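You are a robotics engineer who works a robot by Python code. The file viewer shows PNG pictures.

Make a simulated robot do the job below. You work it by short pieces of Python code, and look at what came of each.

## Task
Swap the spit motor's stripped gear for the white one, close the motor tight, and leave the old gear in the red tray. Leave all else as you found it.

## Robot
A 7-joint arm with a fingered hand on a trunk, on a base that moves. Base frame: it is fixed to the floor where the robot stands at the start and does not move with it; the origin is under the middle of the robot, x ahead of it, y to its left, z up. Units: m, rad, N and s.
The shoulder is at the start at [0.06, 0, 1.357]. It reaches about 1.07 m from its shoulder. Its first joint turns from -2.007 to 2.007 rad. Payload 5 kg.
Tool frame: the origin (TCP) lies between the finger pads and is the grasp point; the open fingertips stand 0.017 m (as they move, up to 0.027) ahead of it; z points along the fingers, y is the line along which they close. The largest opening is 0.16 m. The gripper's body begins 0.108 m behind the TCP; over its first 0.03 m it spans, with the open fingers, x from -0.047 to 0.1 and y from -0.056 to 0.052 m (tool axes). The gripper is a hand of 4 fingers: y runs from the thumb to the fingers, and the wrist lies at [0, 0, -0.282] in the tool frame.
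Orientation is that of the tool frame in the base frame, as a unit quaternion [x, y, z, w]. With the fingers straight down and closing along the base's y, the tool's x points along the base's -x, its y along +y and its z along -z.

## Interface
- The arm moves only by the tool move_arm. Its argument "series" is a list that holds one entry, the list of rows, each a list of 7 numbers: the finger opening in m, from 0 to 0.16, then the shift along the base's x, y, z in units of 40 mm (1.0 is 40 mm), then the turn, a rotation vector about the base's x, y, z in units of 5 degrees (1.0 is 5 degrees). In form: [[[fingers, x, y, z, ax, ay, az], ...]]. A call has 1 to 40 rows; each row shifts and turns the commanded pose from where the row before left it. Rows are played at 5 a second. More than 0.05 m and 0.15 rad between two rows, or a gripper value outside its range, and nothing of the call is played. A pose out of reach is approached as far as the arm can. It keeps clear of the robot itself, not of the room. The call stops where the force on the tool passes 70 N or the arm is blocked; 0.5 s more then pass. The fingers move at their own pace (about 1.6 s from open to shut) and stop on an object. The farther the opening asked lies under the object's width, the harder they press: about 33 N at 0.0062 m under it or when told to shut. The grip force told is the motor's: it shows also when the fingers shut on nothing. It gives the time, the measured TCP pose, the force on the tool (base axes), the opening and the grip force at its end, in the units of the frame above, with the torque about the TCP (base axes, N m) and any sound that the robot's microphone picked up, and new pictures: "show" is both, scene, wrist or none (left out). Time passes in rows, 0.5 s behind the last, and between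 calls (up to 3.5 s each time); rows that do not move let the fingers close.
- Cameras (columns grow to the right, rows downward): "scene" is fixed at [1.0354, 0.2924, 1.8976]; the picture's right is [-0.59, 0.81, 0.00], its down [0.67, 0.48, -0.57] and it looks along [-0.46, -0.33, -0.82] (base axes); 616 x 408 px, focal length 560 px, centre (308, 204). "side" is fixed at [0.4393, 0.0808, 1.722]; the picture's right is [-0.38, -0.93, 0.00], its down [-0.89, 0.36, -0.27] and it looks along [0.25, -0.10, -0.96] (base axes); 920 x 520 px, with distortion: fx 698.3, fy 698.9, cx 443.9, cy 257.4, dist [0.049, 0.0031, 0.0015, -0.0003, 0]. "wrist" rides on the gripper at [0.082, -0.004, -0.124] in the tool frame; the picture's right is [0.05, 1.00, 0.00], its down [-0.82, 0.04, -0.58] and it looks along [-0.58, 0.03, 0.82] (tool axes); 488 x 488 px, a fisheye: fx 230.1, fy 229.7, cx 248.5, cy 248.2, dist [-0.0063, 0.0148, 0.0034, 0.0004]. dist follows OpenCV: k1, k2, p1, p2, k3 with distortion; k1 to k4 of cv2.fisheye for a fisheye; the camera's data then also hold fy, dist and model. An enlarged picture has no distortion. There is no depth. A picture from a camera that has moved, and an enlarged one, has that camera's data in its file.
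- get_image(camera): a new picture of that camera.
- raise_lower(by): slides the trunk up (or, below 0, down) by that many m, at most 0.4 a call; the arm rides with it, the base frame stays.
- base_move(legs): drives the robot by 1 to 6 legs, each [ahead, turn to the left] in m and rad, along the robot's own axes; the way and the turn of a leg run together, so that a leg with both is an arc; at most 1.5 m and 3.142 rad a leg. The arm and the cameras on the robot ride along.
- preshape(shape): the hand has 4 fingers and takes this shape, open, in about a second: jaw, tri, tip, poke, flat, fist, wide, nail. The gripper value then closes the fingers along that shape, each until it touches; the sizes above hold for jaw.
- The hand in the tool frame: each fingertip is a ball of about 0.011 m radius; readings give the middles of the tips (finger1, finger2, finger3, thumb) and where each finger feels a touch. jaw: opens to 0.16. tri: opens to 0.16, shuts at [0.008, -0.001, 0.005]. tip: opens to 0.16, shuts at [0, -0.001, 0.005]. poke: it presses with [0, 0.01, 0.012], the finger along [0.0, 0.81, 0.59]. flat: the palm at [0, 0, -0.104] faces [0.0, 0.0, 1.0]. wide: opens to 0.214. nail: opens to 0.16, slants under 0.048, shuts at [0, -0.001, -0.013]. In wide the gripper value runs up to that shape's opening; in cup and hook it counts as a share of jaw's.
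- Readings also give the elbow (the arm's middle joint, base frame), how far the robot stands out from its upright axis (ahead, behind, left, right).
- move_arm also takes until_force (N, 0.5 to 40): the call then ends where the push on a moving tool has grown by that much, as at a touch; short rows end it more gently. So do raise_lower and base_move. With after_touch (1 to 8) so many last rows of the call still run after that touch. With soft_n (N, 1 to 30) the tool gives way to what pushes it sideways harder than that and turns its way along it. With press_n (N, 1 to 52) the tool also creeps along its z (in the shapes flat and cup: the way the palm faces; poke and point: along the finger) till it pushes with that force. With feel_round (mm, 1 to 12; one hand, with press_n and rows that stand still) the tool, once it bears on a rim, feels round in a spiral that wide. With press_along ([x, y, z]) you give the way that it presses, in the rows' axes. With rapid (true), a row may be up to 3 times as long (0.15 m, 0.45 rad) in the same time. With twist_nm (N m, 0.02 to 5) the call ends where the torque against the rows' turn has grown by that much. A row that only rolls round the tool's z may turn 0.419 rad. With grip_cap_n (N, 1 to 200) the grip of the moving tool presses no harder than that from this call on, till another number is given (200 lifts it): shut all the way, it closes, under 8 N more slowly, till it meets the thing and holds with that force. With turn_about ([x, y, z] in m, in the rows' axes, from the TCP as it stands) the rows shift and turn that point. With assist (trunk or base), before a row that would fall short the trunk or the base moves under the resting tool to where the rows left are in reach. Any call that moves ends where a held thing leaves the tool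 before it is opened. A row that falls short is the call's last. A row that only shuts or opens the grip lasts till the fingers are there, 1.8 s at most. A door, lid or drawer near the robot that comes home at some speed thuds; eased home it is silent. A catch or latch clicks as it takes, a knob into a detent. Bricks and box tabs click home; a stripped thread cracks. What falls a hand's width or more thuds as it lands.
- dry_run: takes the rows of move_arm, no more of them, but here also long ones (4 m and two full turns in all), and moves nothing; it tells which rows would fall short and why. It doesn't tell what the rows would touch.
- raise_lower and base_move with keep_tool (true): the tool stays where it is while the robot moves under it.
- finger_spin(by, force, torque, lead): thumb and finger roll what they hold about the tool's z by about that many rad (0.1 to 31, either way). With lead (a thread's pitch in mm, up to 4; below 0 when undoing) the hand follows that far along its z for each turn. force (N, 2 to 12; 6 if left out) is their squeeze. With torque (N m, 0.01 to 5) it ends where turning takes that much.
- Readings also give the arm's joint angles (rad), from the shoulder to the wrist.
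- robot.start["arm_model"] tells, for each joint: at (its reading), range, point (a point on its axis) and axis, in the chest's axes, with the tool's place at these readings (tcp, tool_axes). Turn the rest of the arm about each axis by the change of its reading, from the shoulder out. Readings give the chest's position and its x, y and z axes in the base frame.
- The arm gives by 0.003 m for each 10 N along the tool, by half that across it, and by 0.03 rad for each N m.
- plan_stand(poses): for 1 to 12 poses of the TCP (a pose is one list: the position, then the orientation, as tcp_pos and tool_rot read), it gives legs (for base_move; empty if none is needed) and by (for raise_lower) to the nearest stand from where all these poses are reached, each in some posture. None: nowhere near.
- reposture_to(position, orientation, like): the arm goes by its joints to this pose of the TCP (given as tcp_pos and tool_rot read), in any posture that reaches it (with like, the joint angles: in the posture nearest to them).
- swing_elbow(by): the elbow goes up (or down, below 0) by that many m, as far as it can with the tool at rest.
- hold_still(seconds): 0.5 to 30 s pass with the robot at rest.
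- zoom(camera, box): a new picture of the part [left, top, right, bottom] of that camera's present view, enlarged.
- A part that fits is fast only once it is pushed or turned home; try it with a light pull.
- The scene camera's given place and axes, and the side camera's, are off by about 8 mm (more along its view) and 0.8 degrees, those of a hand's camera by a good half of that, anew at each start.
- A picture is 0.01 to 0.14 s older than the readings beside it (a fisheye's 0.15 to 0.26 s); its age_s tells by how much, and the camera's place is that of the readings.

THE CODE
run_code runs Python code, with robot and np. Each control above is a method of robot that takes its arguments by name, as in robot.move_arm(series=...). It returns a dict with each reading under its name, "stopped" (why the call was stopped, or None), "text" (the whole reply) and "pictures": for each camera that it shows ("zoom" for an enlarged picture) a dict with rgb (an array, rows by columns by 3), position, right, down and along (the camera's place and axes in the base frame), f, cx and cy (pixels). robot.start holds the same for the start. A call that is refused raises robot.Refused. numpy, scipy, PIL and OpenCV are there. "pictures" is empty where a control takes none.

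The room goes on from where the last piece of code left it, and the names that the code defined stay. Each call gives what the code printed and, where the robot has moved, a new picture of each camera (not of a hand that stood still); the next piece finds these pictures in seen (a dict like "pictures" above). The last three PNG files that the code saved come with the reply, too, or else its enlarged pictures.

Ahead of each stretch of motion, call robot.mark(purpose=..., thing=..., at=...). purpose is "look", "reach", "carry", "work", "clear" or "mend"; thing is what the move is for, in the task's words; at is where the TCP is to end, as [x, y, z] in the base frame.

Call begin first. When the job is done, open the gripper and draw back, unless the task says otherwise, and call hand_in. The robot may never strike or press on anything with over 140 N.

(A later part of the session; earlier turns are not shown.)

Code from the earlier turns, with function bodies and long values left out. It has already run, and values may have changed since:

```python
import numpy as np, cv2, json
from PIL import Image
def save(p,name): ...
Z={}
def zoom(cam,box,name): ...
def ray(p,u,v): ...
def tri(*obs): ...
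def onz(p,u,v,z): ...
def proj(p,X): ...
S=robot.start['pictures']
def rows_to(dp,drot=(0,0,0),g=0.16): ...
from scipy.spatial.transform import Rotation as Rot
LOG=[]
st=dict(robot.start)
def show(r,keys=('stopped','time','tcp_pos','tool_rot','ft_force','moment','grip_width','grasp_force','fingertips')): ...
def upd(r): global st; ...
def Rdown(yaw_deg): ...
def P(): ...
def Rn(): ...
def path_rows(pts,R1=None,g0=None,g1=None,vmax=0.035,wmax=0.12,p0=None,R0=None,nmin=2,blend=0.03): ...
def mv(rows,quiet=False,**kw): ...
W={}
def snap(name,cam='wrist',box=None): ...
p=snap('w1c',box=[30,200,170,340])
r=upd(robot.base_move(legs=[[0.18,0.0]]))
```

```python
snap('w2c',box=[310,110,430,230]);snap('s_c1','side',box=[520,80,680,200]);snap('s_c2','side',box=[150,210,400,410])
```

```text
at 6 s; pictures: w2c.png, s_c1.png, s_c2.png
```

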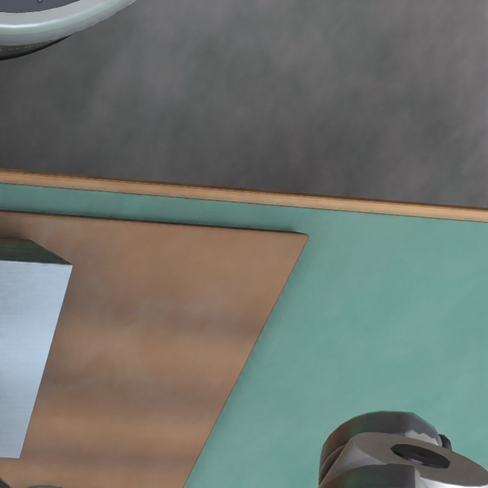

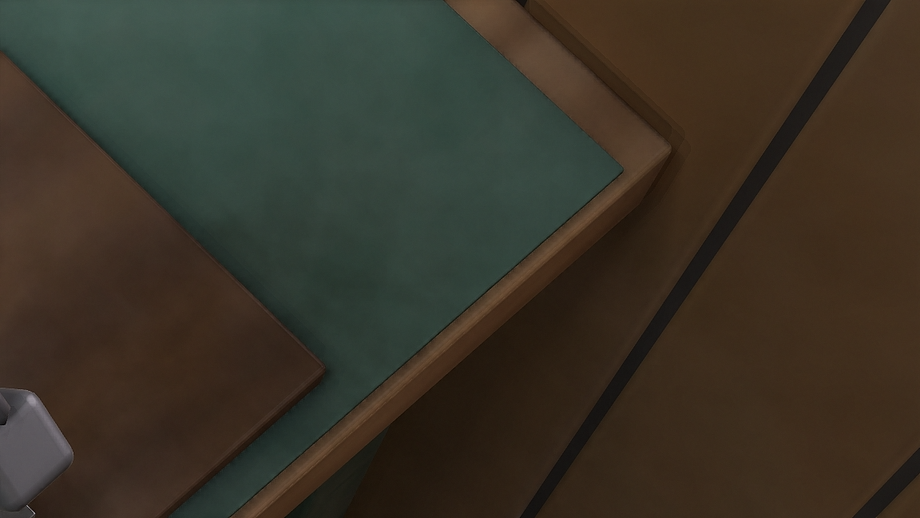

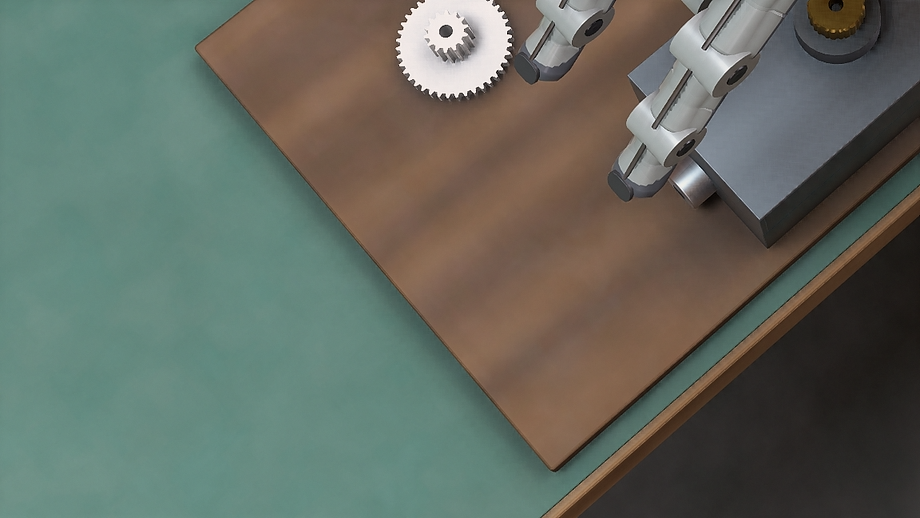

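```python
from scipy.optimize import least_squares
for k in ('z1','z3','a1','b1','b3'): W[k]=dict(Z[k],cam='side')
for k in ('z2','a2','a3','b2'): W[k]=dict(Z[k],cam='scene')
W['sc0']=dict(S['scene'],cam='scene');W['sd0']=dict(S['side'],cam='side')
OBS=[ # picture, point, u, v, sigma px
('z1','A',542,48,.8),('z2','A',104,221,1),('z1','B',681,187,.8),('z2','B',162,66,1),('z1','C',384,448,.8),('z2','C',483,142,1),('z1','D',245,298,.8),('z2','D',441,306,1),
('b3','D',274,104,1),('b3','C',552,407,1),('b1','A',534,472,1),
('a1','nut',461,237,.8),('a2','nut',308,188.5,.8),('z3','gear',432,225,.8),('a3','gear',311,330.5,.8),
('w1n','nut',253.5,233,.8),('w1g','gear',265.5,304.5,.8),('w1g','D',152,224,1),('w1a','C',366,185,1),('w1a','D',351,311,1),
('w2a','A',78,329,.8),('w2a','B',51,148,.8),('w2a','C',433,174,.8),('w2a','D',387,345,.8),('w2n','nut',250,292,.8),
('w2b','mat',194,326,1),('s_c1','mat',623,171,1.5),('w1c','mat',144,115,1),('sc0','mat',146,254,.8),
('w2b','bB',311,350,1.5),('s_c1','bB',323,368,3),('w1c','bB',302,145,2),
('w2c','bC',307,235,2),('s_c2','bC',554,468,2),('w1b','bC',375,91,3),('sc0','bC',402,320,.8),
('s_c2','bD',196,47,2),('w1b','bD',251,415,2),('b1','bA',452,33,2),('b2','bA',55,369,2),
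('b3','C0',569,466,1.5),('b3','D0',310,185,2),('z2','D0',438,349,1.5),('z2','A0',118,267,1.5),('w1a','C0',360,111,1.5),
]
PT0=dict(A=[.779,-.069,.92],B=[.694,-.102,.92],C=[.631,.063,.92],D=[.716,.096,.92],nut=[.705,-.003,.946],gear=[.783,.17,.885],mat=[.76,-.34,.85],bA=[.985,-.118,.857],bB=[.724,-.219,.857],bC=[.571,.192,.857],bD=[.83,.3,.857],C0=[.631,.063,.86],D0=[.716,.096,.86],A0=[.779,-.069,.86])
CAL={c:np.zeros(6) for c in('scene','side','wrist')}
VERR={}
def vkey(p): return tuple(np.round(p['position'],4))
def corr(p,cal=None,verr=None):
    cal=CAL if cal is None else cal; verr=VERR if verr is None else verr
    e=cal[p['cam']]; M=np.array([p['right'],p['down'],p['along']]).T
    U,_,Vt=np.linalg.svd(M);M=U@Vt
    pos=np.array(p['position'])+M@e[:3]; M2=M@Rot.from_rotvec(e[3:]).as_matrix()
    if p['cam']=='wrist' and vkey(p) in verr:
        d=verr[vkey(p)];Rr=Rot.from_rotvec(d[3:]).as_matrix();pos=p['tcp']+Rr@(pos-p['tcp'])+d[:3];M2=Rr@M2
    q=dict(p);q.update(position=pos,right=M2[:,0],down=M2[:,1],along=M2[:,2]);return q
def cons(X):
    r=[]
    def same(ks,ax,s):
        for k in ks[1:]: r.append((X[k][ax]-X[ks[0]][ax])/s)
    same(['A','B','C','D'],2,2e-4);same(['bA','bB','bC','bD'],2,7e-4);same(['bA','C0','D0','A0'],2,7e-4)
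    r+=list((X['A']+X['C']-X['B']-X['D'])[:2]/3e-4)
    r.append((X['A']-X['B'])@(X['C']-X['B'])/.18/2e-4)
    for a in 'ACD': r+=list((X[a]-X[a+'0'])[:2]/1e-3)
    return r
TOOLOBS=[] # picture, tool-frame point,u,v,sigma
EXTRA=[]
def bundle(verbose=True):
    global CAL,VERR,PT
    names=list(PT0);views=sorted({vkey(W[o[0]]) for o in OBS if W[o[0]]['cam']=='wrist'})
    def unpack(x):
        cal={c:x[6*i:6*i+6] for i,c in enumerate(('scene','side','wrist'))}
        ve={v:x[18+6*i:24+6*i] for i,v in enumerate(views)};o=18+6*len(views)
        return cal,ve,{n:x[o+3*i:o+3*i+3] for i,n in enumerate(names)}
    def res(x,det=False):
        cal,ve,X=unpack(x);r=[];C={k:corr(W[k],cal,ve) for k in {o[0] for o in OBS}}
        for k,n,u,v,s in OBS:
            e=proj(C[k],X[n])-[u,v]; r+=list(e/s)
            if det and np.abs(e/s).max()>1.5: print('  ',k,n,e)
        for k,t,u,v,s in TOOLOBS:
            p=W[k];e=proj(corr(p,cal,{}),p['tcp']+p['rot'].apply(t))-[u,v]; r+=list(e/s)
            if det: print('  tool',k,t,e)
        for c in('scene','side'): r+=list(cal[c]/np.array([.005,.005,.008,.009,.009,.009]))
        r+=list(cal['wrist']/np.array([.003,.003,.004,.005,.005,.005]))
        for v in views: r+=list(ve[v]/np.array([5e-4]*3+[.002]*3)/(2 if v[0]<0.5 else 1))
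        r+=cons(X)
        for f in EXTRA: r+=list(f(X))
        return np.array(r)
    x0=np.r_[np.zeros(18+6*len(views)),np.concatenate([PT0[n] for n in names])]
    s=least_squares(res,x0,x_scale=1e-3,loss='soft_l1',f_scale=2)
    CAL,VERR,PT=unpack(s.x);cov=np.linalg.inv(s.jac.T@s.jac);sd=unpack(np.sqrt(np.diag(cov)))
    if verbose:
        res(s.x,True);print('cost',s.cost,len(s.fun)-len(s.x))
        for c in CAL: print(c,CAL[c],sd[0][c])
        for v in VERR: print(v,VERR[v])
        for n in PT: print(n,PT[n],sd[2][n])
bundle()
def overlay(name,pts=(),circles=(),out=None,scale=2,useverr=True):
    p=corr(W[name],None,None if useverr else {});im=cv2.resize(p['rgb'],None,fx=scale,fy=scale,interpolation=cv2.INTER_CUBIC)
    f=lambda X:tuple(int(round(a)) for a in (proj(p,X)+.5)*scale-.5)
    for X in pts: cv2.drawMarker(im,f(X),(255,0,0),cv2.MARKER_CROSS,10,1)
    for c,rad,n in circles:
        c=np.array(c);n=(c-p['position']) if n is None else np.array(n,float);n=n/np.linalg.norm(n);a=np.cross(n,[.3,1,.1]);a/=np.linalg.norm(a);b=np.cross(n,a)
        for t in np.linspace(0,2*np.pi,60): cv2.circle(im,f(c+rad*(a*np.cos(t)+b*np.sin(t))),1,(0,255,0),-1)
    Image.fromarray(im).save(out or name+'_o.png')
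p=snap('w2f',box=[165,190,335,300])
tips=[P()+Rn().apply(t) for t in st['fingertips']]
overlay('w2f',tips,[(t,.011,None) for t in tips],useverr=False)
```

```text
cost 15.921672015486315 66
scene [ 0.0033  0.0006 -0.0179  0.001   0.0056  0.015 ] [0.0041 0.0041 0.0065 0.0042 0.0041 0.0037]
side [-0.0029 -0.0004  0.0046  0.0062  0.0061 -0.0008] [0.0032 0.0031 0.0045 0.003  0.0036 0.0037]
wrist [-0.0019 -0.002  -0.0008  0.0016  0.0062 -0.0005] [0.0027 0.0028 0.0034 0.0034 0.0036 0.0033]
(np.float64(0.4498), np.float64(-0.0364), np.float64(1.1636)) [ 0.0008  0.0001 -0.0004  0.0023 -0.0011 -0.0011]
(np.float64(0.6314), np.float64(-0.0351), np.float64(1.1627)) [-0.0002 -0.0001  0.0001  0.0001  0.0007  0.0009]
A [ 0.7795 -0.068   0.9252] [0.0033 0.0031 0.004 ]
B [ 0.6938 -0.0998  0.9252] [0.0031 0.0031 0.004 ]
C [0.6328 0.0651 0.9251] [0.003 0.003 0.004]
D [0.7185 0.0971 0.9253] [0.0031 0.0031 0.004 ]
nut [ 0.7062 -0.0013  0.9507] [0.0031 0.0029 0.0039]
gear [0.7871 0.1715 0.8845] [0.0034 0.0033 0.0043]
mat [ 0.7544 -0.3369  0.8485] [0.0037 0.004  0.0047]
bA [ 0.9858 -0.1197  0.8618] [0.0042 0.0036 0.0044]
bB [ 0.7239 -0.2148  0.8617] [0.0034 0.0036 0.0044]
bC [0.5736 0.1949 0.8614] [0.0032 0.0034 0.0044]
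bD [0.8347 0.2914 0.8617] [0.0038 0.004  0.0045]
C0 [0.6334 0.0652 0.862 ] [0.0031 0.0031 0.0044]
D0 [0.7186 0.097  0.8621] [0.0032 0.0032 0.0044]
A0 [ 0.779  -0.0684  0.8619] [0.0034 0.0032 0.0045]
at 6 s; pictures: w2f.png, w2f_o.png
```

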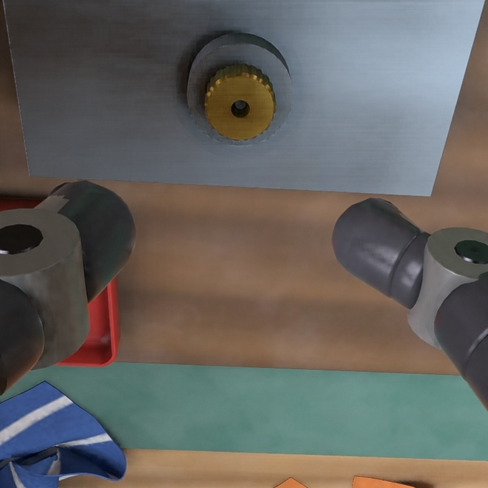

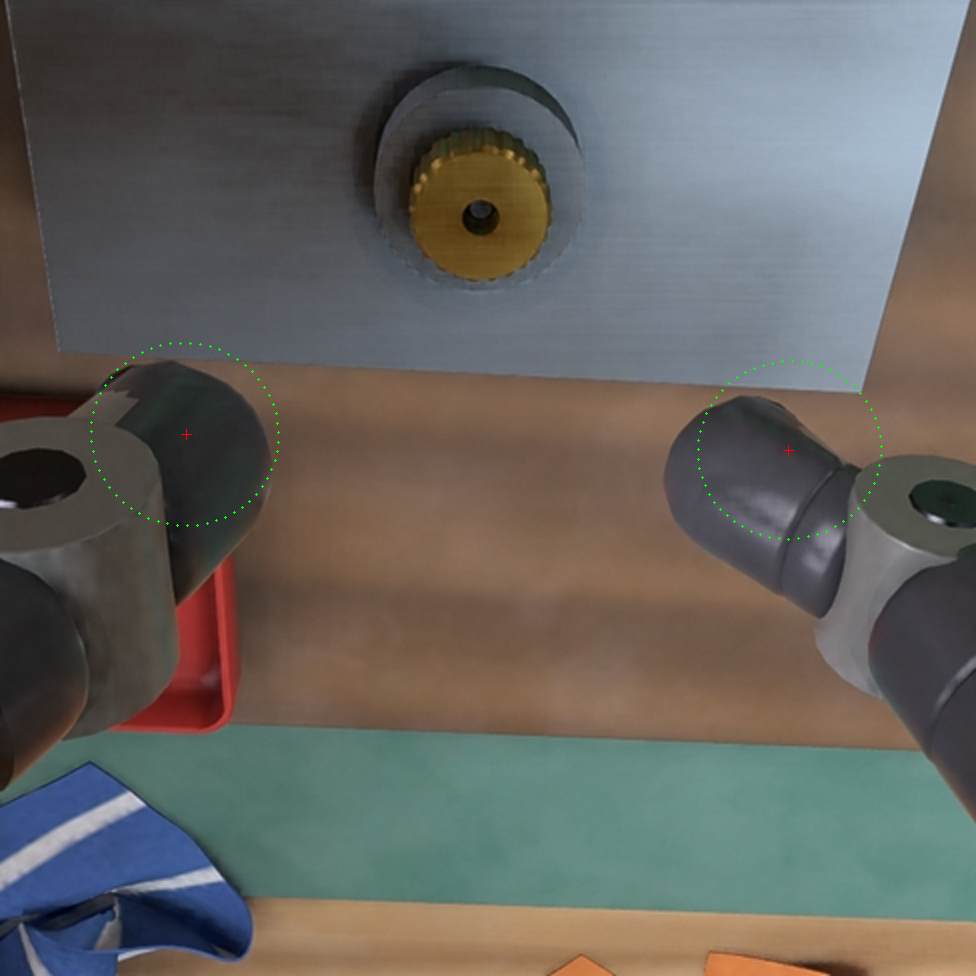

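```python
TOOLOBS+= [('w2f',[0,.0362,.0055],375,238.5,4),('w2f',[0,-.0365,.004],89,227,4)]
bundle()
p=snap('sc_h','scene',box=[220,225,370,325])
tips=[P()+Rn().apply(t) for t in [[.03,.122,-.013],[0,.0362,.0055],[-.03,.122,-.013],[0,-.0365,.004]]]
overlay('sc_h',tips,[(t,.011,None) for t in tips])
p=snap('sd_h','side',box=[280,150,460,300])
overlay('sd_h',tips,[(t,.011,None) for t in tips],scale=1)
```

```text
tool w2f [0, 0.0362, 0.0055] [ 3.2254 -1.6766]
  tool w2f [0, -0.0365, 0.004] [-1.6444  0.566 ]
cost 17.55148414971906 70
scene [ 0.0046 -0.0004 -0.017   0.0032  0.0071  0.0141] [0.0041 0.004  0.0062 0.004  0.0039 0.0037]
side [-0.0021  0.0022  0.0025  0.0048  0.0063 -0.0011] [0.0027 0.0024 0.0041 0.0029 0.0033 0.0036]
wrist [ 0.0004 -0.004  -0.0041  0.0022  0.0068 -0.0005] [0.0009 0.0009 0.0024 0.0034 0.0035 0.0033]
(np.float64(0.4498), np.float64(-0.0364), np.float64(1.1636)) [ 0.001   0.     -0.0003  0.0022 -0.0012 -0.0011]
(np.float64(0.6314), np.float64(-0.0351), np.float64(1.1627)) [-0.0002 -0.0001  0.      0.0001  0.0007  0.0008]
A [ 0.775  -0.0672  0.9268] [0.002  0.0012 0.0028]
B [ 0.6895 -0.099   0.9268] [0.0017 0.0011 0.0028]
C [0.6284 0.0657 0.9268] [0.0016 0.0013 0.0028]
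D [0.7141 0.0977 0.9269] [0.0018 0.0014 0.0028]
nut [ 0.7019 -0.0006  0.9523] [0.0017 0.0011 0.0027]
gear [0.7826 0.1721 0.8861] [0.0021 0.0018 0.0031]
mat [ 0.7498 -0.3358  0.8503] [0.0025 0.0025 0.0037]
bA [ 0.9809 -0.1187  0.8635] [0.0032 0.0019 0.0032]
bB [ 0.7195 -0.2139  0.8634] [0.0022 0.0019 0.0033]
bC [0.5692 0.1955 0.8632] [0.0018 0.0021 0.0033]
bD [0.83   0.2919 0.8634] [0.0028 0.0027 0.0033]
C0 [0.629  0.0658 0.8637] [0.0016 0.0013 0.0033]
D0 [0.7141 0.0976 0.8639] [0.0019 0.0015 0.0033]
A0 [ 0.7745 -0.0676  0.8636] [0.0022 0.0014 0.0033]
at 6 s; pictures: sc_h_o.png, sd_h.png, sd_h_o.png
```

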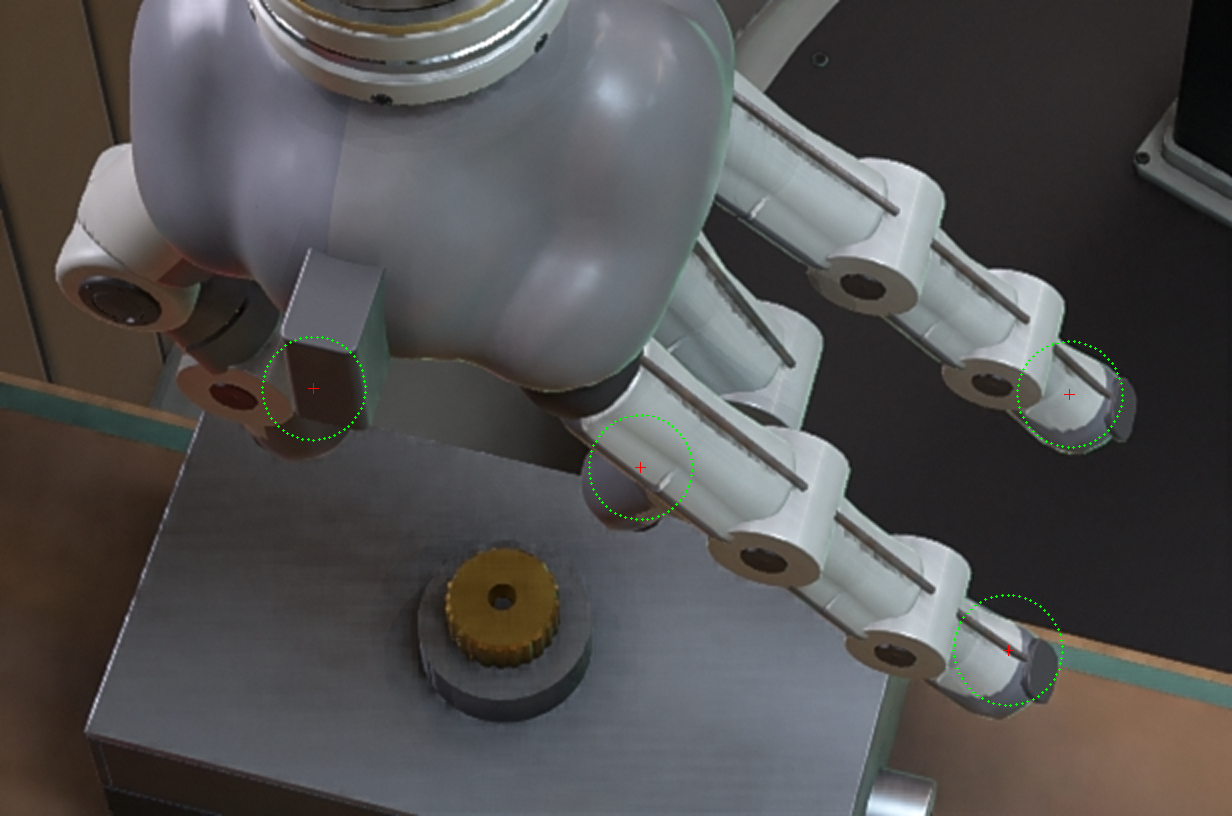

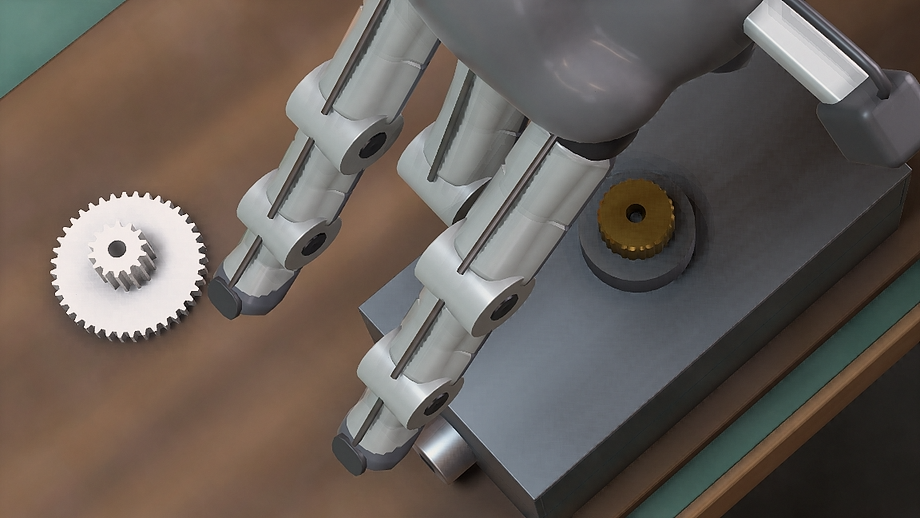

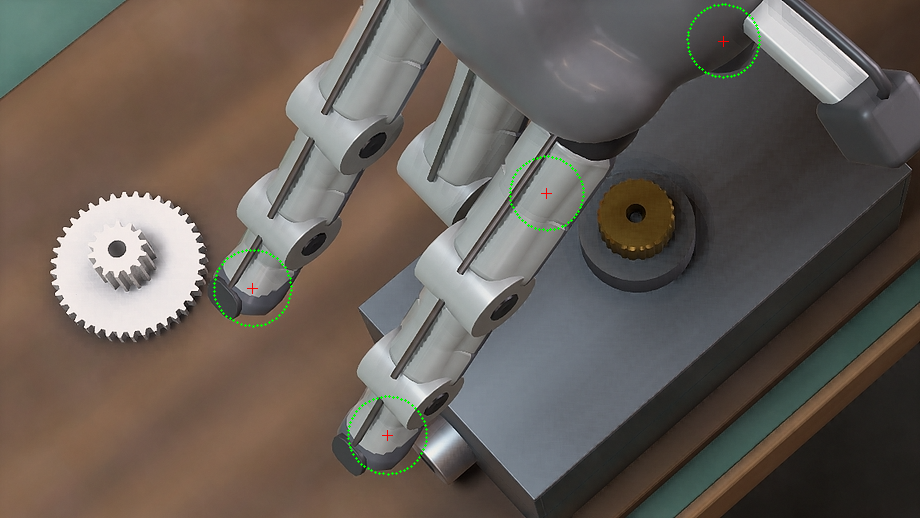

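```python
TOOLOBS+= [('sc_h',[0,.0362,.0055],316,240,2.5),('sc_h',[0,-.0365,.004],149,204,3),('sc_h',[-.03,.122,-.013],497,334,4),('sc_h',[.03,.122,-.013],537,201,4),
 ('sd_h',[-.03,.122,-.013],252,280,6),('sd_h',[.03,.122,-.013],384,436,6)]
bundle()
N=PT['nut'].copy()
robot.mark(purpose='reach',thing="spit motor's nut",at=[N[0],N[1],N[2]+0.003])
r=mv(path_rows([N+[0,0,0.035]],Rdown(21),g0=0.05,g1=0.038)+[[0.038,0,0,0,0,0,0]]*2)
p=snap('w3f',box=[185,170,315,300])
tips=[P()+Rn().apply(t) for t in st['fingertips']]
overlay('w3f',tips+[N],[(t,.011,None) for t in tips]+[(N,.013,[0,0,1])],useverr=False)
p=snap('sc3','scene',box=[245,260,335,320])
overlay('sc3',tips+[N],[(t,.011,None) for t in tips])
```

```text
tool w2f [0, 0.0362, 0.0055] [-1.3466 -1.2895]
  tool w2f [0, -0.0365, 0.004] [-1.7273  1.2032]
  tool sc_h [0, 0.0362, 0.0055] [0.8385 0.4291]
  tool sc_h [0, -0.0365, 0.004] [ 3.7573 -3.2066]
  tool sc_h [-0.03, 0.122, -0.013] [ 4.2283 -1.6184]
  tool sc_h [0.03, 0.122, -0.013] [-4.6301  2.6597]
  tool sd_h [-0.03, 0.122, -0.013] [-2.906   4.3547]
  tool sd_h [0.03, 0.122, -0.013] [ 0.2379 -4.2819]
cost 22.41153036576948 82
scene [ 0.0068 -0.002  -0.0126  0.004   0.0062  0.0146] [0.0041 0.0038 0.005  0.0039 0.0041 0.0035]
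side [-0.0017  0.0028  0.0033  0.0044  0.0069 -0.0009] [0.0025 0.0023 0.0036 0.0029 0.0033 0.0034]
wrist [ 0.0009 -0.0039 -0.0065  0.003   0.0069 -0.0002] [0.0008 0.0009 0.0014 0.0034 0.0034 0.0032]
(np.float64(0.4498), np.float64(-0.0364), np.float64(1.1636)) [ 0.0015  0.0002 -0.0001  0.0023 -0.0018 -0.0012]
(np.float64(0.6314), np.float64(-0.0351), np.float64(1.1627)) [-0.0006  0.0001  0.      0.0001  0.001   0.0008]
A [ 0.7721 -0.0669  0.9302] [0.0009 0.0009 0.0014]
B [ 0.687  -0.0985  0.9302] [0.0008 0.001  0.0014]
C [0.6264 0.0653 0.9301] [0.0007 0.0007 0.0014]
D [0.7116 0.0971 0.9303] [0.0007 0.0007 0.0014]
nut [ 0.6995 -0.0007  0.9555] [0.0007 0.0006 0.0012]
gear [0.7797 0.171  0.8897] [0.001  0.001  0.0016]
mat [ 0.747  -0.3341  0.854 ] [0.0017 0.0023 0.0024]
bA [ 0.9768 -0.1182  0.8672] [0.0019 0.0017 0.0018]
bB [ 0.7168 -0.2128  0.8671] [0.0014 0.0018 0.0019]
bC [0.5675 0.1944 0.8669] [0.0012 0.0013 0.0018]
bD [0.8268 0.2901 0.8671] [0.0018 0.0018 0.0019]
C0 [0.627  0.0654 0.8674] [0.0009 0.0008 0.0019]
D0 [0.7115 0.097  0.8676] [0.0009 0.0009 0.0019]
A0 [ 0.7716 -0.0673  0.8673] [0.0011 0.0012 0.0019]
time: 8.0
tcp_pos: [0.7013, -0.0012, 0.9922]
tool_rot: [-0.181, 0.983, 0.001, 0.0]
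ft_force: [0.8, 0.2, 1.4]
mean force: [0.37, -0.21, 0.01]
moment: [-0.02, 0.0, -0.01]
grip_width: 0.0377
grasp_force: 0.1
shape: tip
fingertips: [[0.0294, 0.1246, -0.0152], [-0.0005, 0.0296, 0.0064], [-0.0299, 0.1222, -0.0122], [0.0004, -0.0315, 0.0043]]
joint angles: [0.204, 0.723, 0.23, 2.063, -0.515, 0.459, -1.714]
elbow: [0.5226, -0.0472, 1.6214]
joints allow a turn about the tool's z of: [6.283, -1.745]
trunk travel left (down, up): [-0.966, 0.024]
robot x, y, heading: [0.179, -0.0016, -0.0]
stands out: [0.581, 0.302, 0.345, 0.345]
chest position: [0.1797, -0.0, 1.3581]
chest axes: [[1.0, 0.0, 0.0], [0.0, 1.0, -0.0001], [0.0, 0.0001, 1.0]]
at 8 s; pictures: scene, wrist, side, w3f_o.png, sc3.png, sc3_o.png
```

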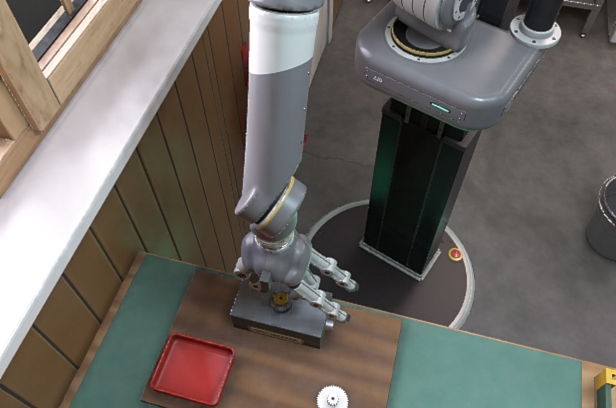

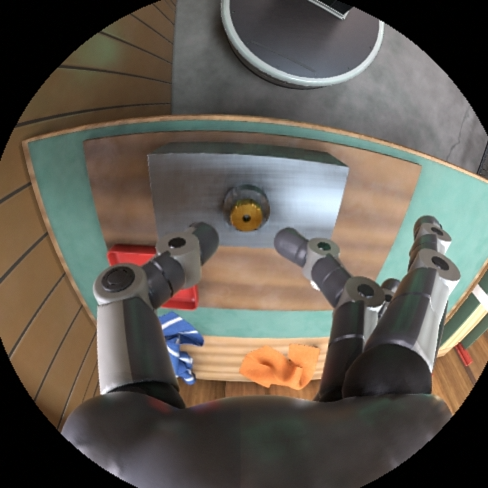

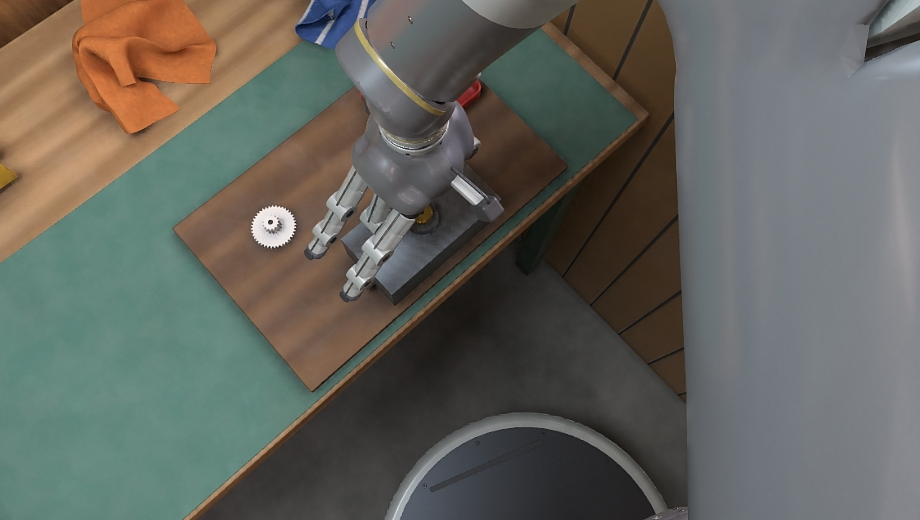

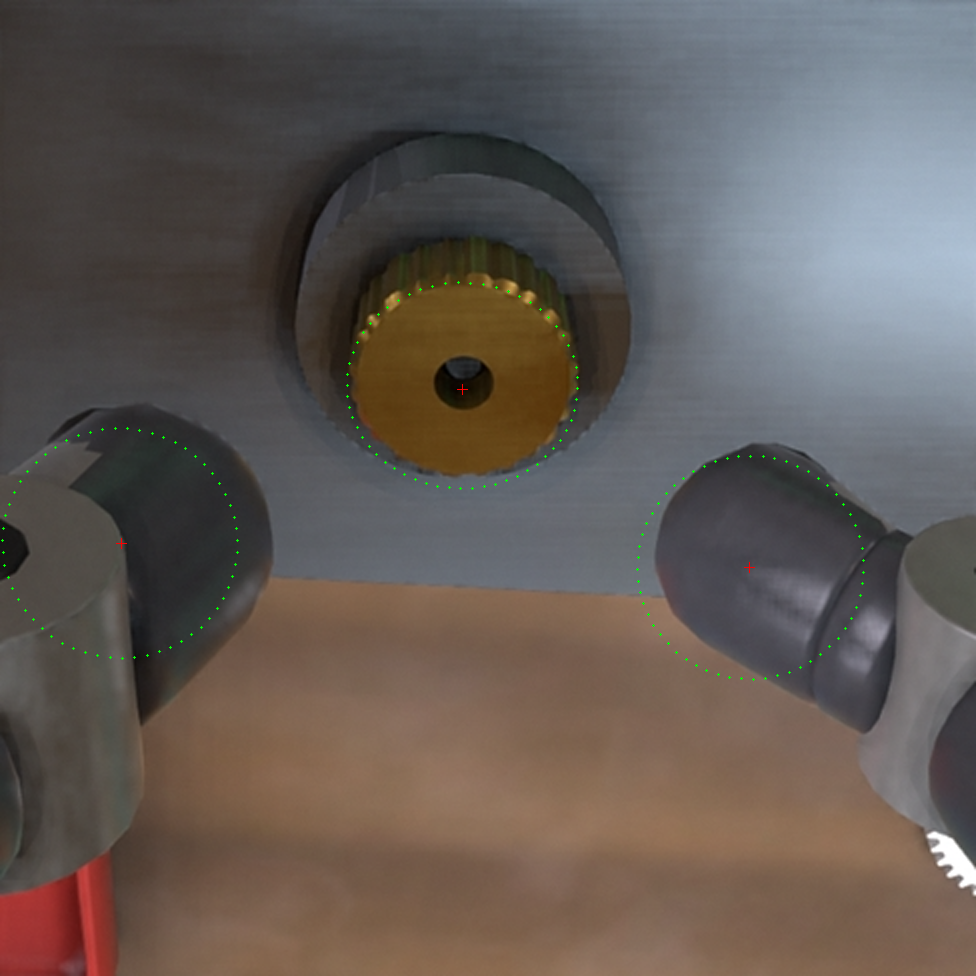

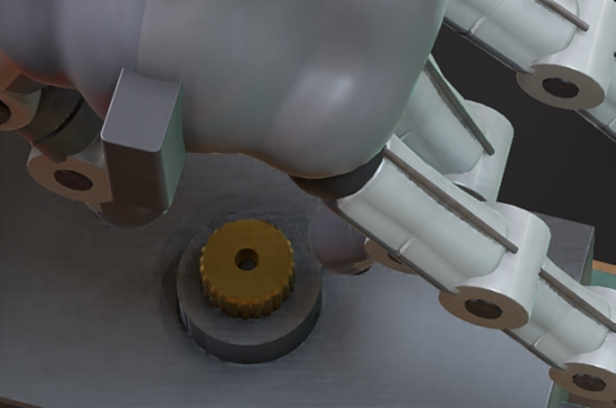

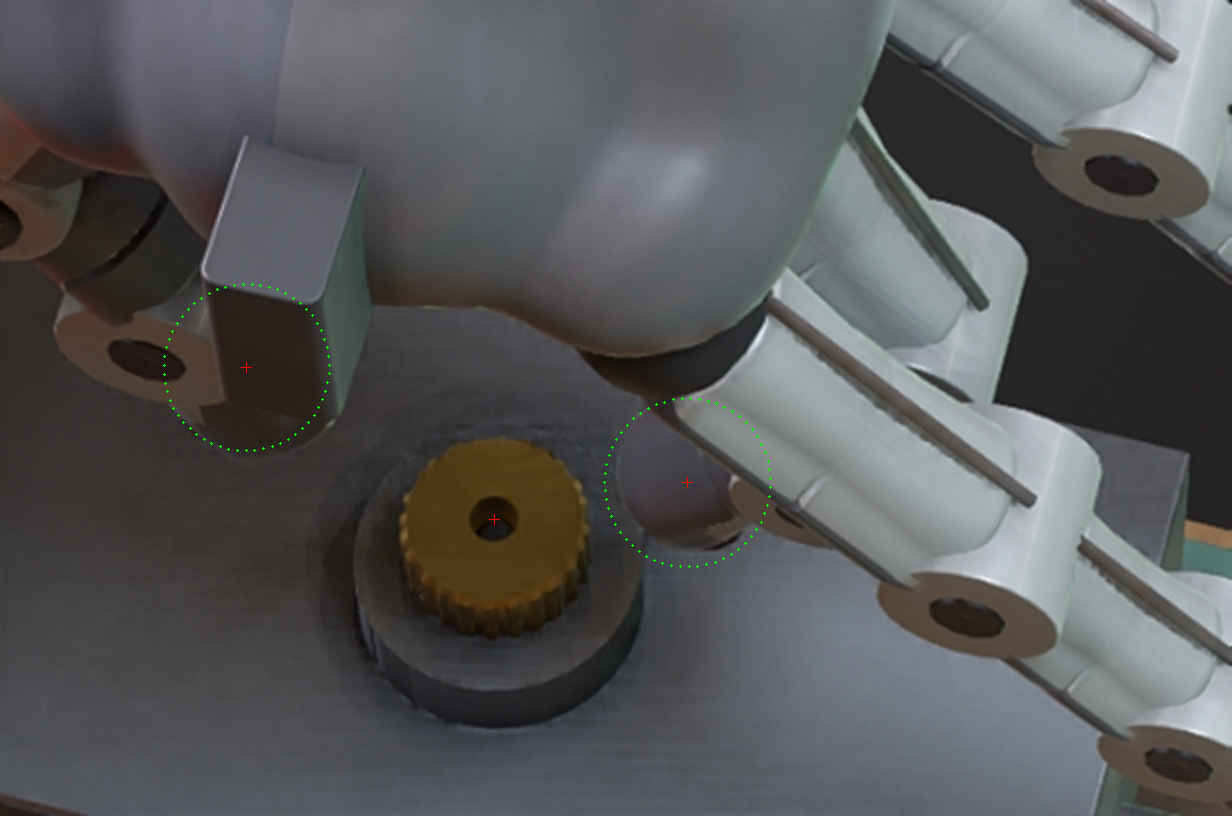

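```python
def camM(p):
    M=np.array([p['right'],p['down'],p['along']]).T;U,_,Vt=np.linalg.svd(M);return U@Vt
for k in ('w0','w1','w2','w2f','w3f'):
    p=W[k];print(k,p['position'],p['rot'].inv().apply(p['position']-p['tcp']),(p['rot'].inv()*Rot.from_matrix(camM(p))).as_rotvec())
print(seen['wrist']['position'],seen['wrist']['along'])
for i in range(2):
    p=robot.get_image(camera='wrist');print(p['text'],p['pictures']['wrist']['position'],p['pictures']['wrist']['along'])
snap('w3a',box=[135,100,365,330]);snap('w3n',box=[211,175,281,245])
```

```text
w0 [ 0.2978 -0.35    1.1802] [ 0.0817 -0.0027 -0.1238] [-0.4909 -0.465   1.4689]
w1 [ 0.4498 -0.0364  1.1636] [ 0.0809 -0.0045 -0.1242] [-0.4918 -0.4669  1.4658]
w2 [ 0.6314 -0.0351  1.1627] [ 0.0784 -0.0049 -0.1228] [-0.493  -0.4646  1.4672]
w2f [ 0.6314 -0.0351  1.1627] [ 0.0784 -0.0049 -0.1228] [-0.493  -0.4646  1.4672]
w3f [ 0.6276 -0.0334  1.1141] [ 0.0803 -0.0036 -0.1219] [-0.4911 -0.4667  1.4649]
[ 0.6276 -0.0334  1.1141] [ 0.5281  0.2354 -0.8159]
taken [ 0.6276 -0.0334  1.1141] [ 0.5281  0.2354 -0.8159]
taken [ 0.6276 -0.0334  1.1141] [ 0.5281  0.2354 -0.8159]
at 8 s; pictures: w3a.png, w3n.png
```

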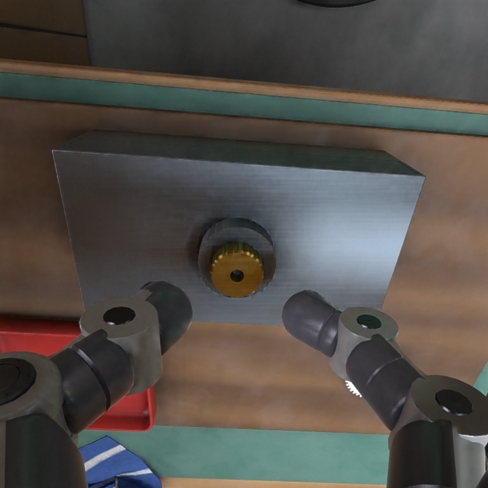

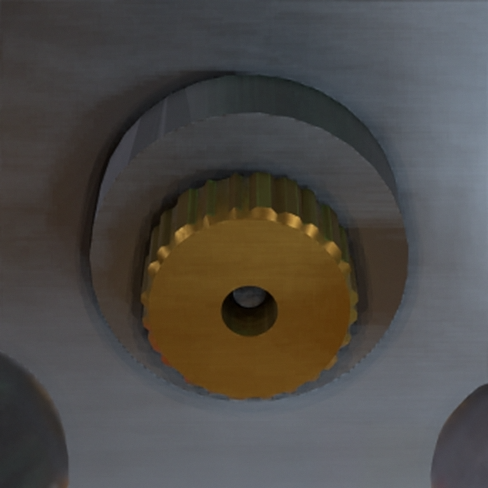

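```python
MR=Rot.from_rotvec([-0.4917,-0.4658,1.4667]); MT=np.array([0.0818,-0.0037,-0.1238])
def tool_from(p):
    R=Rot.from_matrix(camM(p))*MR.inv(); return np.array(p['position'])-R.apply(MT),R
CUR=[None,None]
def refresh():
    CUR[0],CUR[1]=tool_from(robot.get_image(camera='wrist')['pictures']['wrist'])
def P(): return CUR[0].copy()
def Rn(): return CUR[1]
def upd(r):
    global st
    st=r; LOG.append({k:v for k,v in r.items() if k!='pictures'}); refresh(); return r
refresh()
for k,p in W.items():
    if p['cam']=='wrist': p['tcp'],p['rot']=tool_from(p)
for k,j in (('sc_h','w2'),('sd_h','w2'),('sc3','w3f')): W[k]['tcp'],W[k]['rot']=W[j]['tcp'],W[j]['rot']
for k in ('w0','w1','w2','w3f'): print(k,W[k]['tcp'],(W[k]['rot']*Rdown(0).inv()).as_rotvec())
OBS+=[('w3n','nut',249.5,311,.8),('w3a','B',52,150,.8),('w3a','C',425,177,.8),('sc3','nut',247,259,.8)]
TOOLOBS+=[('w3f',[0,.030,.0055],382,274,5),('w3f',[0,-.0305,.004],78,262,5),('sc3',[0,.030,.0055],347,235,3),('sc3',[0,-.0305,.004],130,186,4)]
bundle()
def fit_circle_z(name,c,pix):
    p=corr(W[name]);
    def f(x): return [np.linalg.norm(onz(p,u,v,x[0])[:2]-c[:2])-x[1] for u,v in pix]
    s=least_squares(f,[c[2]-.01,.02]);return s.x,s.fun
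N=PT['nut']
print('boss top',fit_circle_z('w3n',N,[(250,112),(90,262),(409,262),(130,163),(370,167)]))
print('boss top',fit_circle_z('a1',N,[(463,157),(463,364),(353,260),(573,260)]))
print('nut top',fit_circle_z('a1',N,[(461,174),(461,300),(394,237),(528,237)]))
print(P())
```

```text
w0 [ 0.3794 -0.3462  1.0563] [0.0005 0.0012 0.0001]
w1 [ 0.5246 -0.004   1.0396] [0.0014 0.0031 0.3604]
w2 [ 0.706  -0.0025  1.0386] [0.0037 0.0044 0.3599]
w3f [ 0.7027 -0.0006  0.9904] [ 0.0007 -0.0006  0.3655]
  tool w2f [0, 0.0362, 0.0055] [-1.5159 -1.4606]
  tool w2f [0, -0.0365, 0.004] [-0.8145  0.8865]
  tool sc_h [0, 0.0362, 0.0055] [0.0559 1.4946]
  tool sc_h [0, -0.0365, 0.004] [ 3.1624 -1.8322]
  tool sc_h [-0.03, 0.122, -0.013] [ 3.1676 -0.8825]
  tool sc_h [0.03, 0.122, -0.013] [-5.7726  3.4264]
  tool sd_h [-0.03, 0.122, -0.013] [-3.1027  2.8989]
  tool sd_h [0.03, 0.122, -0.013] [-0.081  -6.1401]
  tool w3f [0, 0.03, 0.0055] [ 0.9405 -0.993 ]
  tool w3f [0, -0.0305, 0.004] [-6.1145  1.7373]
  tool sc3 [0, 0.03, 0.0055] [2.7386 0.5302]
  tool sc3 [0, -0.0305, 0.004] [ 0.9289 -3.1154]
cost 23.34470895374004 98
scene [ 0.0057 -0.0002 -0.0146  0.0033  0.0059  0.0156] [0.0039 0.0037 0.0046 0.0037 0.0039 0.0033]
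side [-0.0029  0.0009  0.0039  0.0049  0.0065 -0.    ] [0.0025 0.0022 0.0033 0.0028 0.0032 0.0033]
wrist [-0.0003 -0.0017 -0.0044  0.0025  0.0071  0.0001] [0.0007 0.0007 0.0011 0.0033 0.0033 0.003 ]
(np.float64(0.4498), np.float64(-0.0364), np.float64(1.1636)) [ 0.001   0.0004 -0.0003  0.0022 -0.0014 -0.0018]
(np.float64(0.6276), np.float64(-0.0334), np.float64(1.1141)) [ 0.0003  0.0001  0.0001  0.0002 -0.0001  0.0004]
(np.float64(0.6314), np.float64(-0.0351), np.float64(1.1627)) [-0.0009  0.0001 -0.      0.      0.0011  0.0004]
A [ 0.7753 -0.0668  0.9293] [0.0007 0.0007 0.001 ]
B [ 0.6901 -0.0984  0.9293] [0.0006 0.0007 0.001 ]
C [0.6295 0.0657 0.9293] [0.0006 0.0005 0.001 ]
D [0.7148 0.0975 0.9294] [0.0006 0.0006 0.001 ]
nut [ 0.7025 -0.0004  0.9546] [0.0005 0.0004 0.0009]
gear [0.783  0.1715 0.8888] [0.0009 0.0009 0.0013]
mat [ 0.7501 -0.3343  0.8527] [0.0015 0.002  0.0021]
bA [ 0.9802 -0.1183  0.8663] [0.0016 0.0015 0.0014]
bB [ 0.7198 -0.2128  0.8662] [0.0013 0.0015 0.0016]
bC [0.5705 0.195  0.866 ] [0.0011 0.0012 0.0015]
bD [0.8304 0.2907 0.8662] [0.0017 0.0017 0.0016]
C0 [0.63   0.0658 0.8665] [0.0007 0.0007 0.0015]
D0 [0.7148 0.0974 0.8666] [0.0008 0.0008 0.0015]
A0 [ 0.7748 -0.0672  0.8664] [0.001  0.001  0.0016]
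boss top (array([0.9429, 0.0199]), array([ 0.0002,  0.    ,  0.0001, -0.0001, -0.0002]))
boss top (array([0.9424, 0.0199]), array([-0.    , -0.    ,  0.    ,  0.0001]))
nut top (array([0.9548, 0.012 ]), array([-0.    , -0.    ,  0.0001, -0.    ]))
[ 0.7027 -0.0006  0.9904]
at 8 s; pictures: none, as the robot has not moved
```

```python
N=PT['nut'].copy()
tgt=np.array([N[0],N[1],0.9587])
r=mv(path_rows([tgt],None,g1=0.038,vmax=0.012),until_force=4)
print(P())
p=snap('w4f',box=[190,185,310,305])
p=snap('sc4','scene',box=[245,270,335,330])
```

```text
time: 9.6
tcp_pos: [0.7007, -0.001, 0.9605]
tool_rot: [-0.181, 0.983, 0.001, 0.0]
ft_force: [0.4, 0.5, 0.2]
moment: [0.02, 0.0, -0.02]
grip_width: 0.0377
grasp_force: 0.0
shape: tip
fingertips: [[0.0294, 0.1246, -0.0152], [-0.0005, 0.0296, 0.0064], [-0.0298, 0.1211, -0.0117], [0.0004, -0.0315, 0.0043]]
joint angles: [0.176, 0.794, 0.195, 2.044, -0.524, 0.394, -1.67]
elbow: [0.5408, -0.0454, 1.6022]
joints allow a turn about the tool's z of: [6.283, -1.745]
trunk travel left (down, up): [-0.966, 0.024]
robot x, y, heading: [0.179, -0.0016, -0.0]
stands out: [0.58, 0.302, 0.345, 0.345]
chest position: [0.1798, -0.0001, 1.3581]
chest axes: [[1.0, 0.0, -0.0001], [0.0, 1.0, -0.0001], [0.0001, 0.0001, 1.0]]
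[ 0.7012 -0.002   0.9604]
at 10 s; pictures: scene, wrist, side, w4f.png, sc4.png
```

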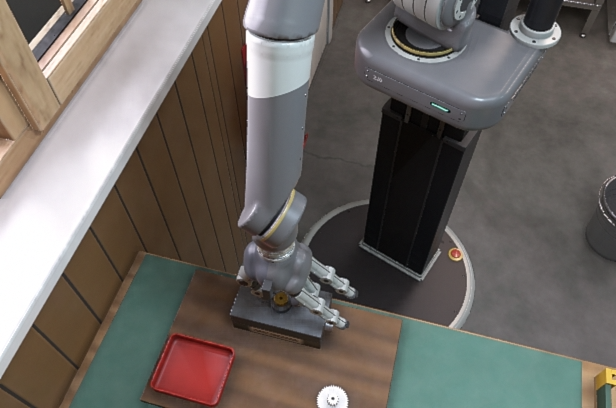

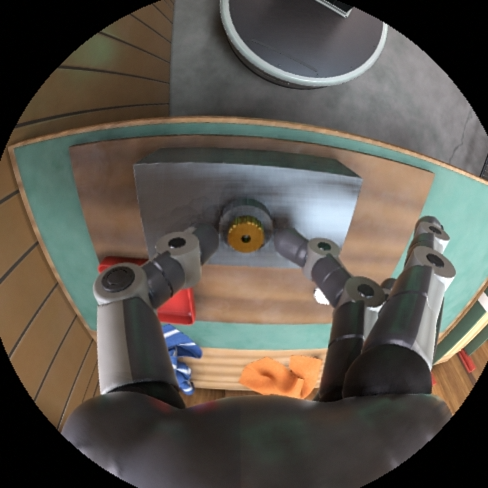

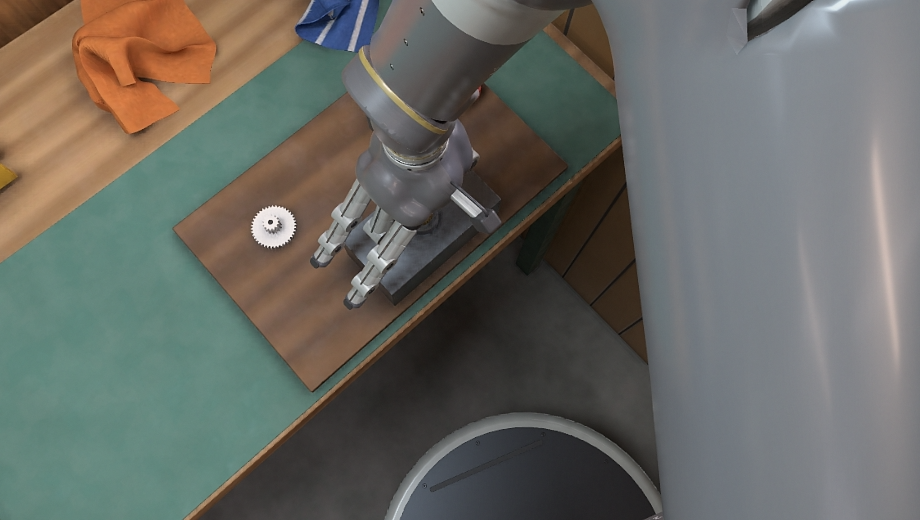

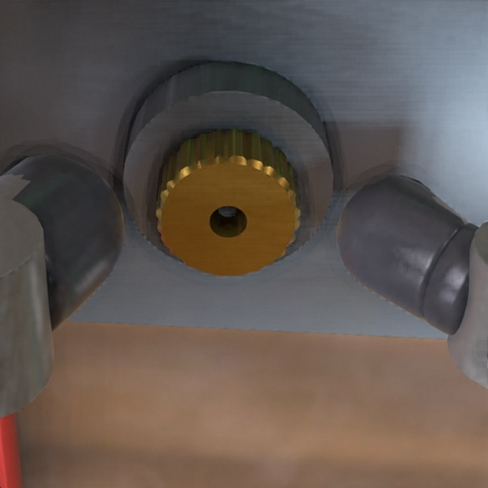

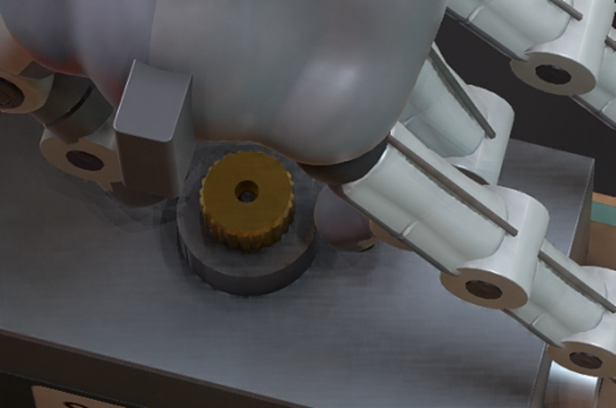

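```python
p=corr(W['w4f']);print(proj(p,PT['nut']),'seen 228.5,221.5')
snap('w4a',box=[125,100,375,350]);p=corr(W['w4a']);print([proj(p,PT[k]) for k in 'BC'])
snap('w4B',box=[115,140,175,200]);snap('w4C',box=[325,145,385,205])
print(proj(corr(W['w4B']),PT['B']),proj(corr(W['w4C']),PT['C']))
```

```text
[234.0097 232.7508] seen 228.5,221.5
[array([ 46.2876, 160.4651]), array([433.5962, 186.3053])]
[187.7362 237.8709] [280.39   302.2483]
at 10 s; pictures: w4a.png, w4B.png, w4C.png
```

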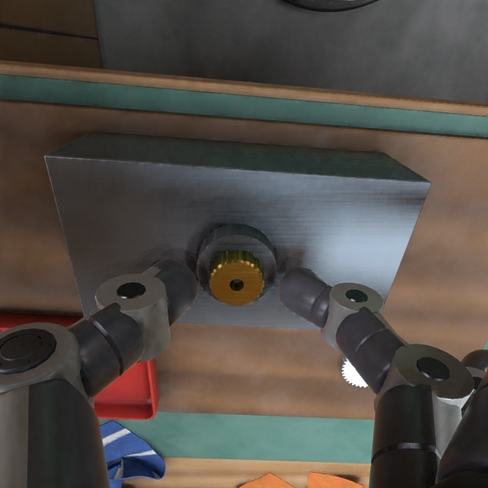

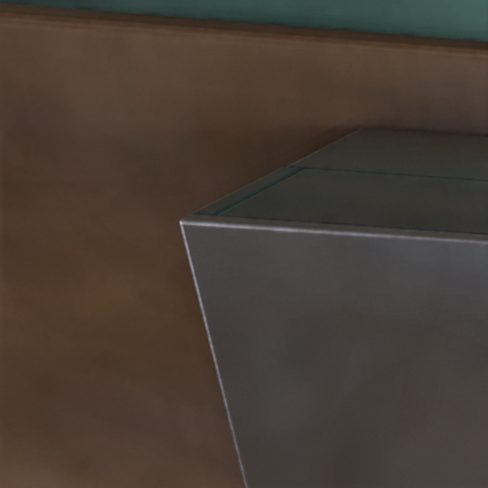

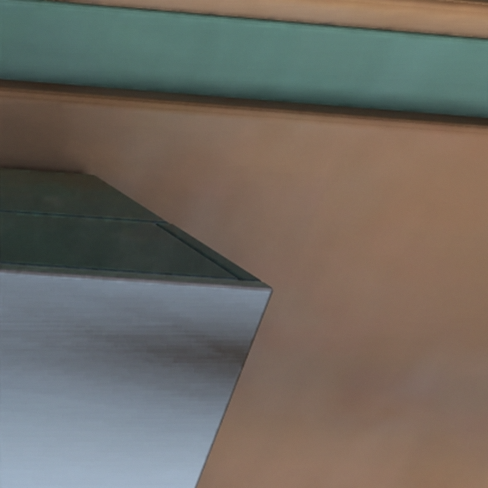

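```python
def vkey(p): return tuple(float(a) for a in np.round(p['tcp'],4))
def truetool(p,ve=None):
    ve=VERR if ve is None else ve
    d=ve.get(vkey(p),np.zeros(6)); return p['tcp']+d[:3],Rot.from_rotvec(d[3:])*p['rot']
LINKS=[]
def bundle(verbose=True):
    global CAL,VERR,PT
    names=list(PT0);views=sorted({vkey(W[o[0]]) for o in OBS if W[o[0]]['cam']=='wrist'})
    def unpack(x):
        cal={c:x[6*i:6*i+6] for i,c in enumerate(('scene','side','wrist'))}
        ve={v:x[18+6*i:24+6*i] for i,v in enumerate(views)};o=18+6*len(views)
        return cal,ve,{n:x[o+3*i:o+3*i+3] for i,n in enumerate(names)}
    def res(x,det=False):
        cal,ve,X=unpack(x);r=[];C={k:corr(W[k],cal,ve) for k in {o[0] for o in OBS+TOOLOBS}}
        for k,n,u,v,s in OBS:
            e=proj(C[k],X[n])-[u,v]; r+=list(e/s)
            if det and np.abs(e/s).max()>1.5: print('  ',k,n,e)
        for k,t,u,v,s in TOOLOBS:
            tp,tr=truetool(W[k],ve);e=proj(C[k],tp+tr.apply(t))-[u,v]; r+=list(e/s)
            if det and np.abs(e/s).max()>1.5: print('  tool',k,t,e)
        for a,b,d,s in LINKS: r+=list((truetool(W[b],ve)[0]-truetool(W[a],ve)[0]-d)/s)
        for c in('scene','side'): r+=list(cal[c]/np.array([.005,.005,.008,.009,.009,.009]))
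        r+=list(cal['wrist']/np.array([.003,.003,.004,.005,.005,.005]))
        for v in views: r+=list(ve[v]/np.array([1e-3]*3+[.002]*3))
        r+=cons(X)
        for f in EXTRA: r+=list(f(X))
        return np.array(r)
    x0=np.r_[np.concatenate([CAL[c] for c in('scene','side','wrist')]),np.concatenate([VERR.get(v,np.zeros(6)) for v in views]),np.concatenate([PT.get(n,PT0[n]) for n in names])]
    s=least_squares(res,x0,x_scale=1e-3,loss='soft_l1',f_scale=2,max_nfev=15)
    CAL,VERR,PT=unpack(s.x);cov=np.linalg.inv(s.jac.T@s.jac);sd=unpack(np.sqrt(np.diag(cov)))
    if verbose:
        res(s.x,True);print('cost',s.cost,len(s.fun)-len(s.x))
        for c in CAL: print(c,CAL[c],sd[0][c])
        for v in VERR: print(v,VERR[v])
        for n in PT: print(n,PT[n],sd[2][n])
OBS+=[('w4f','nut',228.5,221.5,.8),('w4B','B',181,222,1.2),('w4C','C',272.5,289,1.2),('sc4','nut',246.5,191,.8)]
TOOLOBS+=[('w4f',[0,.030,.0055],398,236,5),('w4f',[0,-.0305,.004],62,220,5),('sc4',[0,.030,.0055],352,213,3),('sc4',[0,-.0305,.004],137,167,4)]
LINKS+=[('w3f','w4f',np.array([-.0002,.0002,-.0317]),6e-4),('w2','w3f',np.array([-.003,.0021,-.0491]),1.5e-3)]
bundle()
tp,tr=truetool(W['w4f']);print('tool',tp,'nut in tool',tr.inv().apply(PT['nut']-tp))
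```

```text
tool sc_h [0, -0.0365, 0.004] [ 4.7191 -2.0493]
cost 32.852356048095544 120
scene [ 0.0065 -0.0009 -0.0172  0.0037  0.0052  0.0166] [0.004  0.0037 0.0045 0.0037 0.0039 0.0033]
side [-0.0025  0.0014  0.0014  0.0051  0.0074  0.0002] [0.0025 0.0023 0.0031 0.0028 0.0031 0.0033]
wrist [-0.0003 -0.0019 -0.0056  0.0019  0.0066  0.0004] [0.0006 0.0006 0.0009 0.0029 0.003  0.0029]
(0.5246, -0.004, 1.0396) [ 0.0004 -0.     -0.0006  0.0012 -0.0002 -0.0014]
(0.7012, -0.002, 0.9604) [ 0.0008  0.0009  0.0006 -0.0005  0.0004  0.0009]
(0.7027, -0.0006, 0.9904) [-0.0001 -0.0006  0.0002  0.0004 -0.0005  0.0005]
(0.706, -0.0025, 1.0386) [-0.0012 -0.0005 -0.0002  0.      0.0009  0.0004]
A [ 0.7749 -0.068   0.9291] [0.0009 0.0009 0.0009]
B [ 0.6894 -0.0996  0.9291] [0.0008 0.0009 0.001 ]
C [0.6287 0.0651 0.9291] [0.0007 0.0007 0.001 ]
D [0.7143 0.0969 0.9292] [0.0008 0.0008 0.001 ]
nut [ 0.702  -0.0013  0.9545] [0.0007 0.0007 0.0009]
gear [0.7828 0.1711 0.8883] [0.001  0.0011 0.0012]
mat [ 0.7495 -0.3363  0.8527] [0.0016 0.002  0.0021]
bA [ 0.9806 -0.1198  0.8658] [0.0017 0.0016 0.0014]
bB [ 0.7193 -0.2144  0.8658] [0.0014 0.0016 0.0015]
bC [0.5697 0.1948 0.8656] [0.0012 0.0013 0.0015]
bD [0.8303 0.2906 0.8657] [0.0018 0.0018 0.0015]
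C0 [0.6293 0.0652 0.8661] [0.0008 0.0008 0.0015]
D0 [0.7143 0.0968 0.8662] [0.0009 0.0009 0.0015]
A0 [ 0.7744 -0.0684  0.866 ] [0.0011 0.0011 0.0015]
tool [ 0.7021 -0.0011  0.9609] nut in tool [ 0.0001 -0.0001  0.0064]
at 10 s; pictures: none, as the robot has not moved
```

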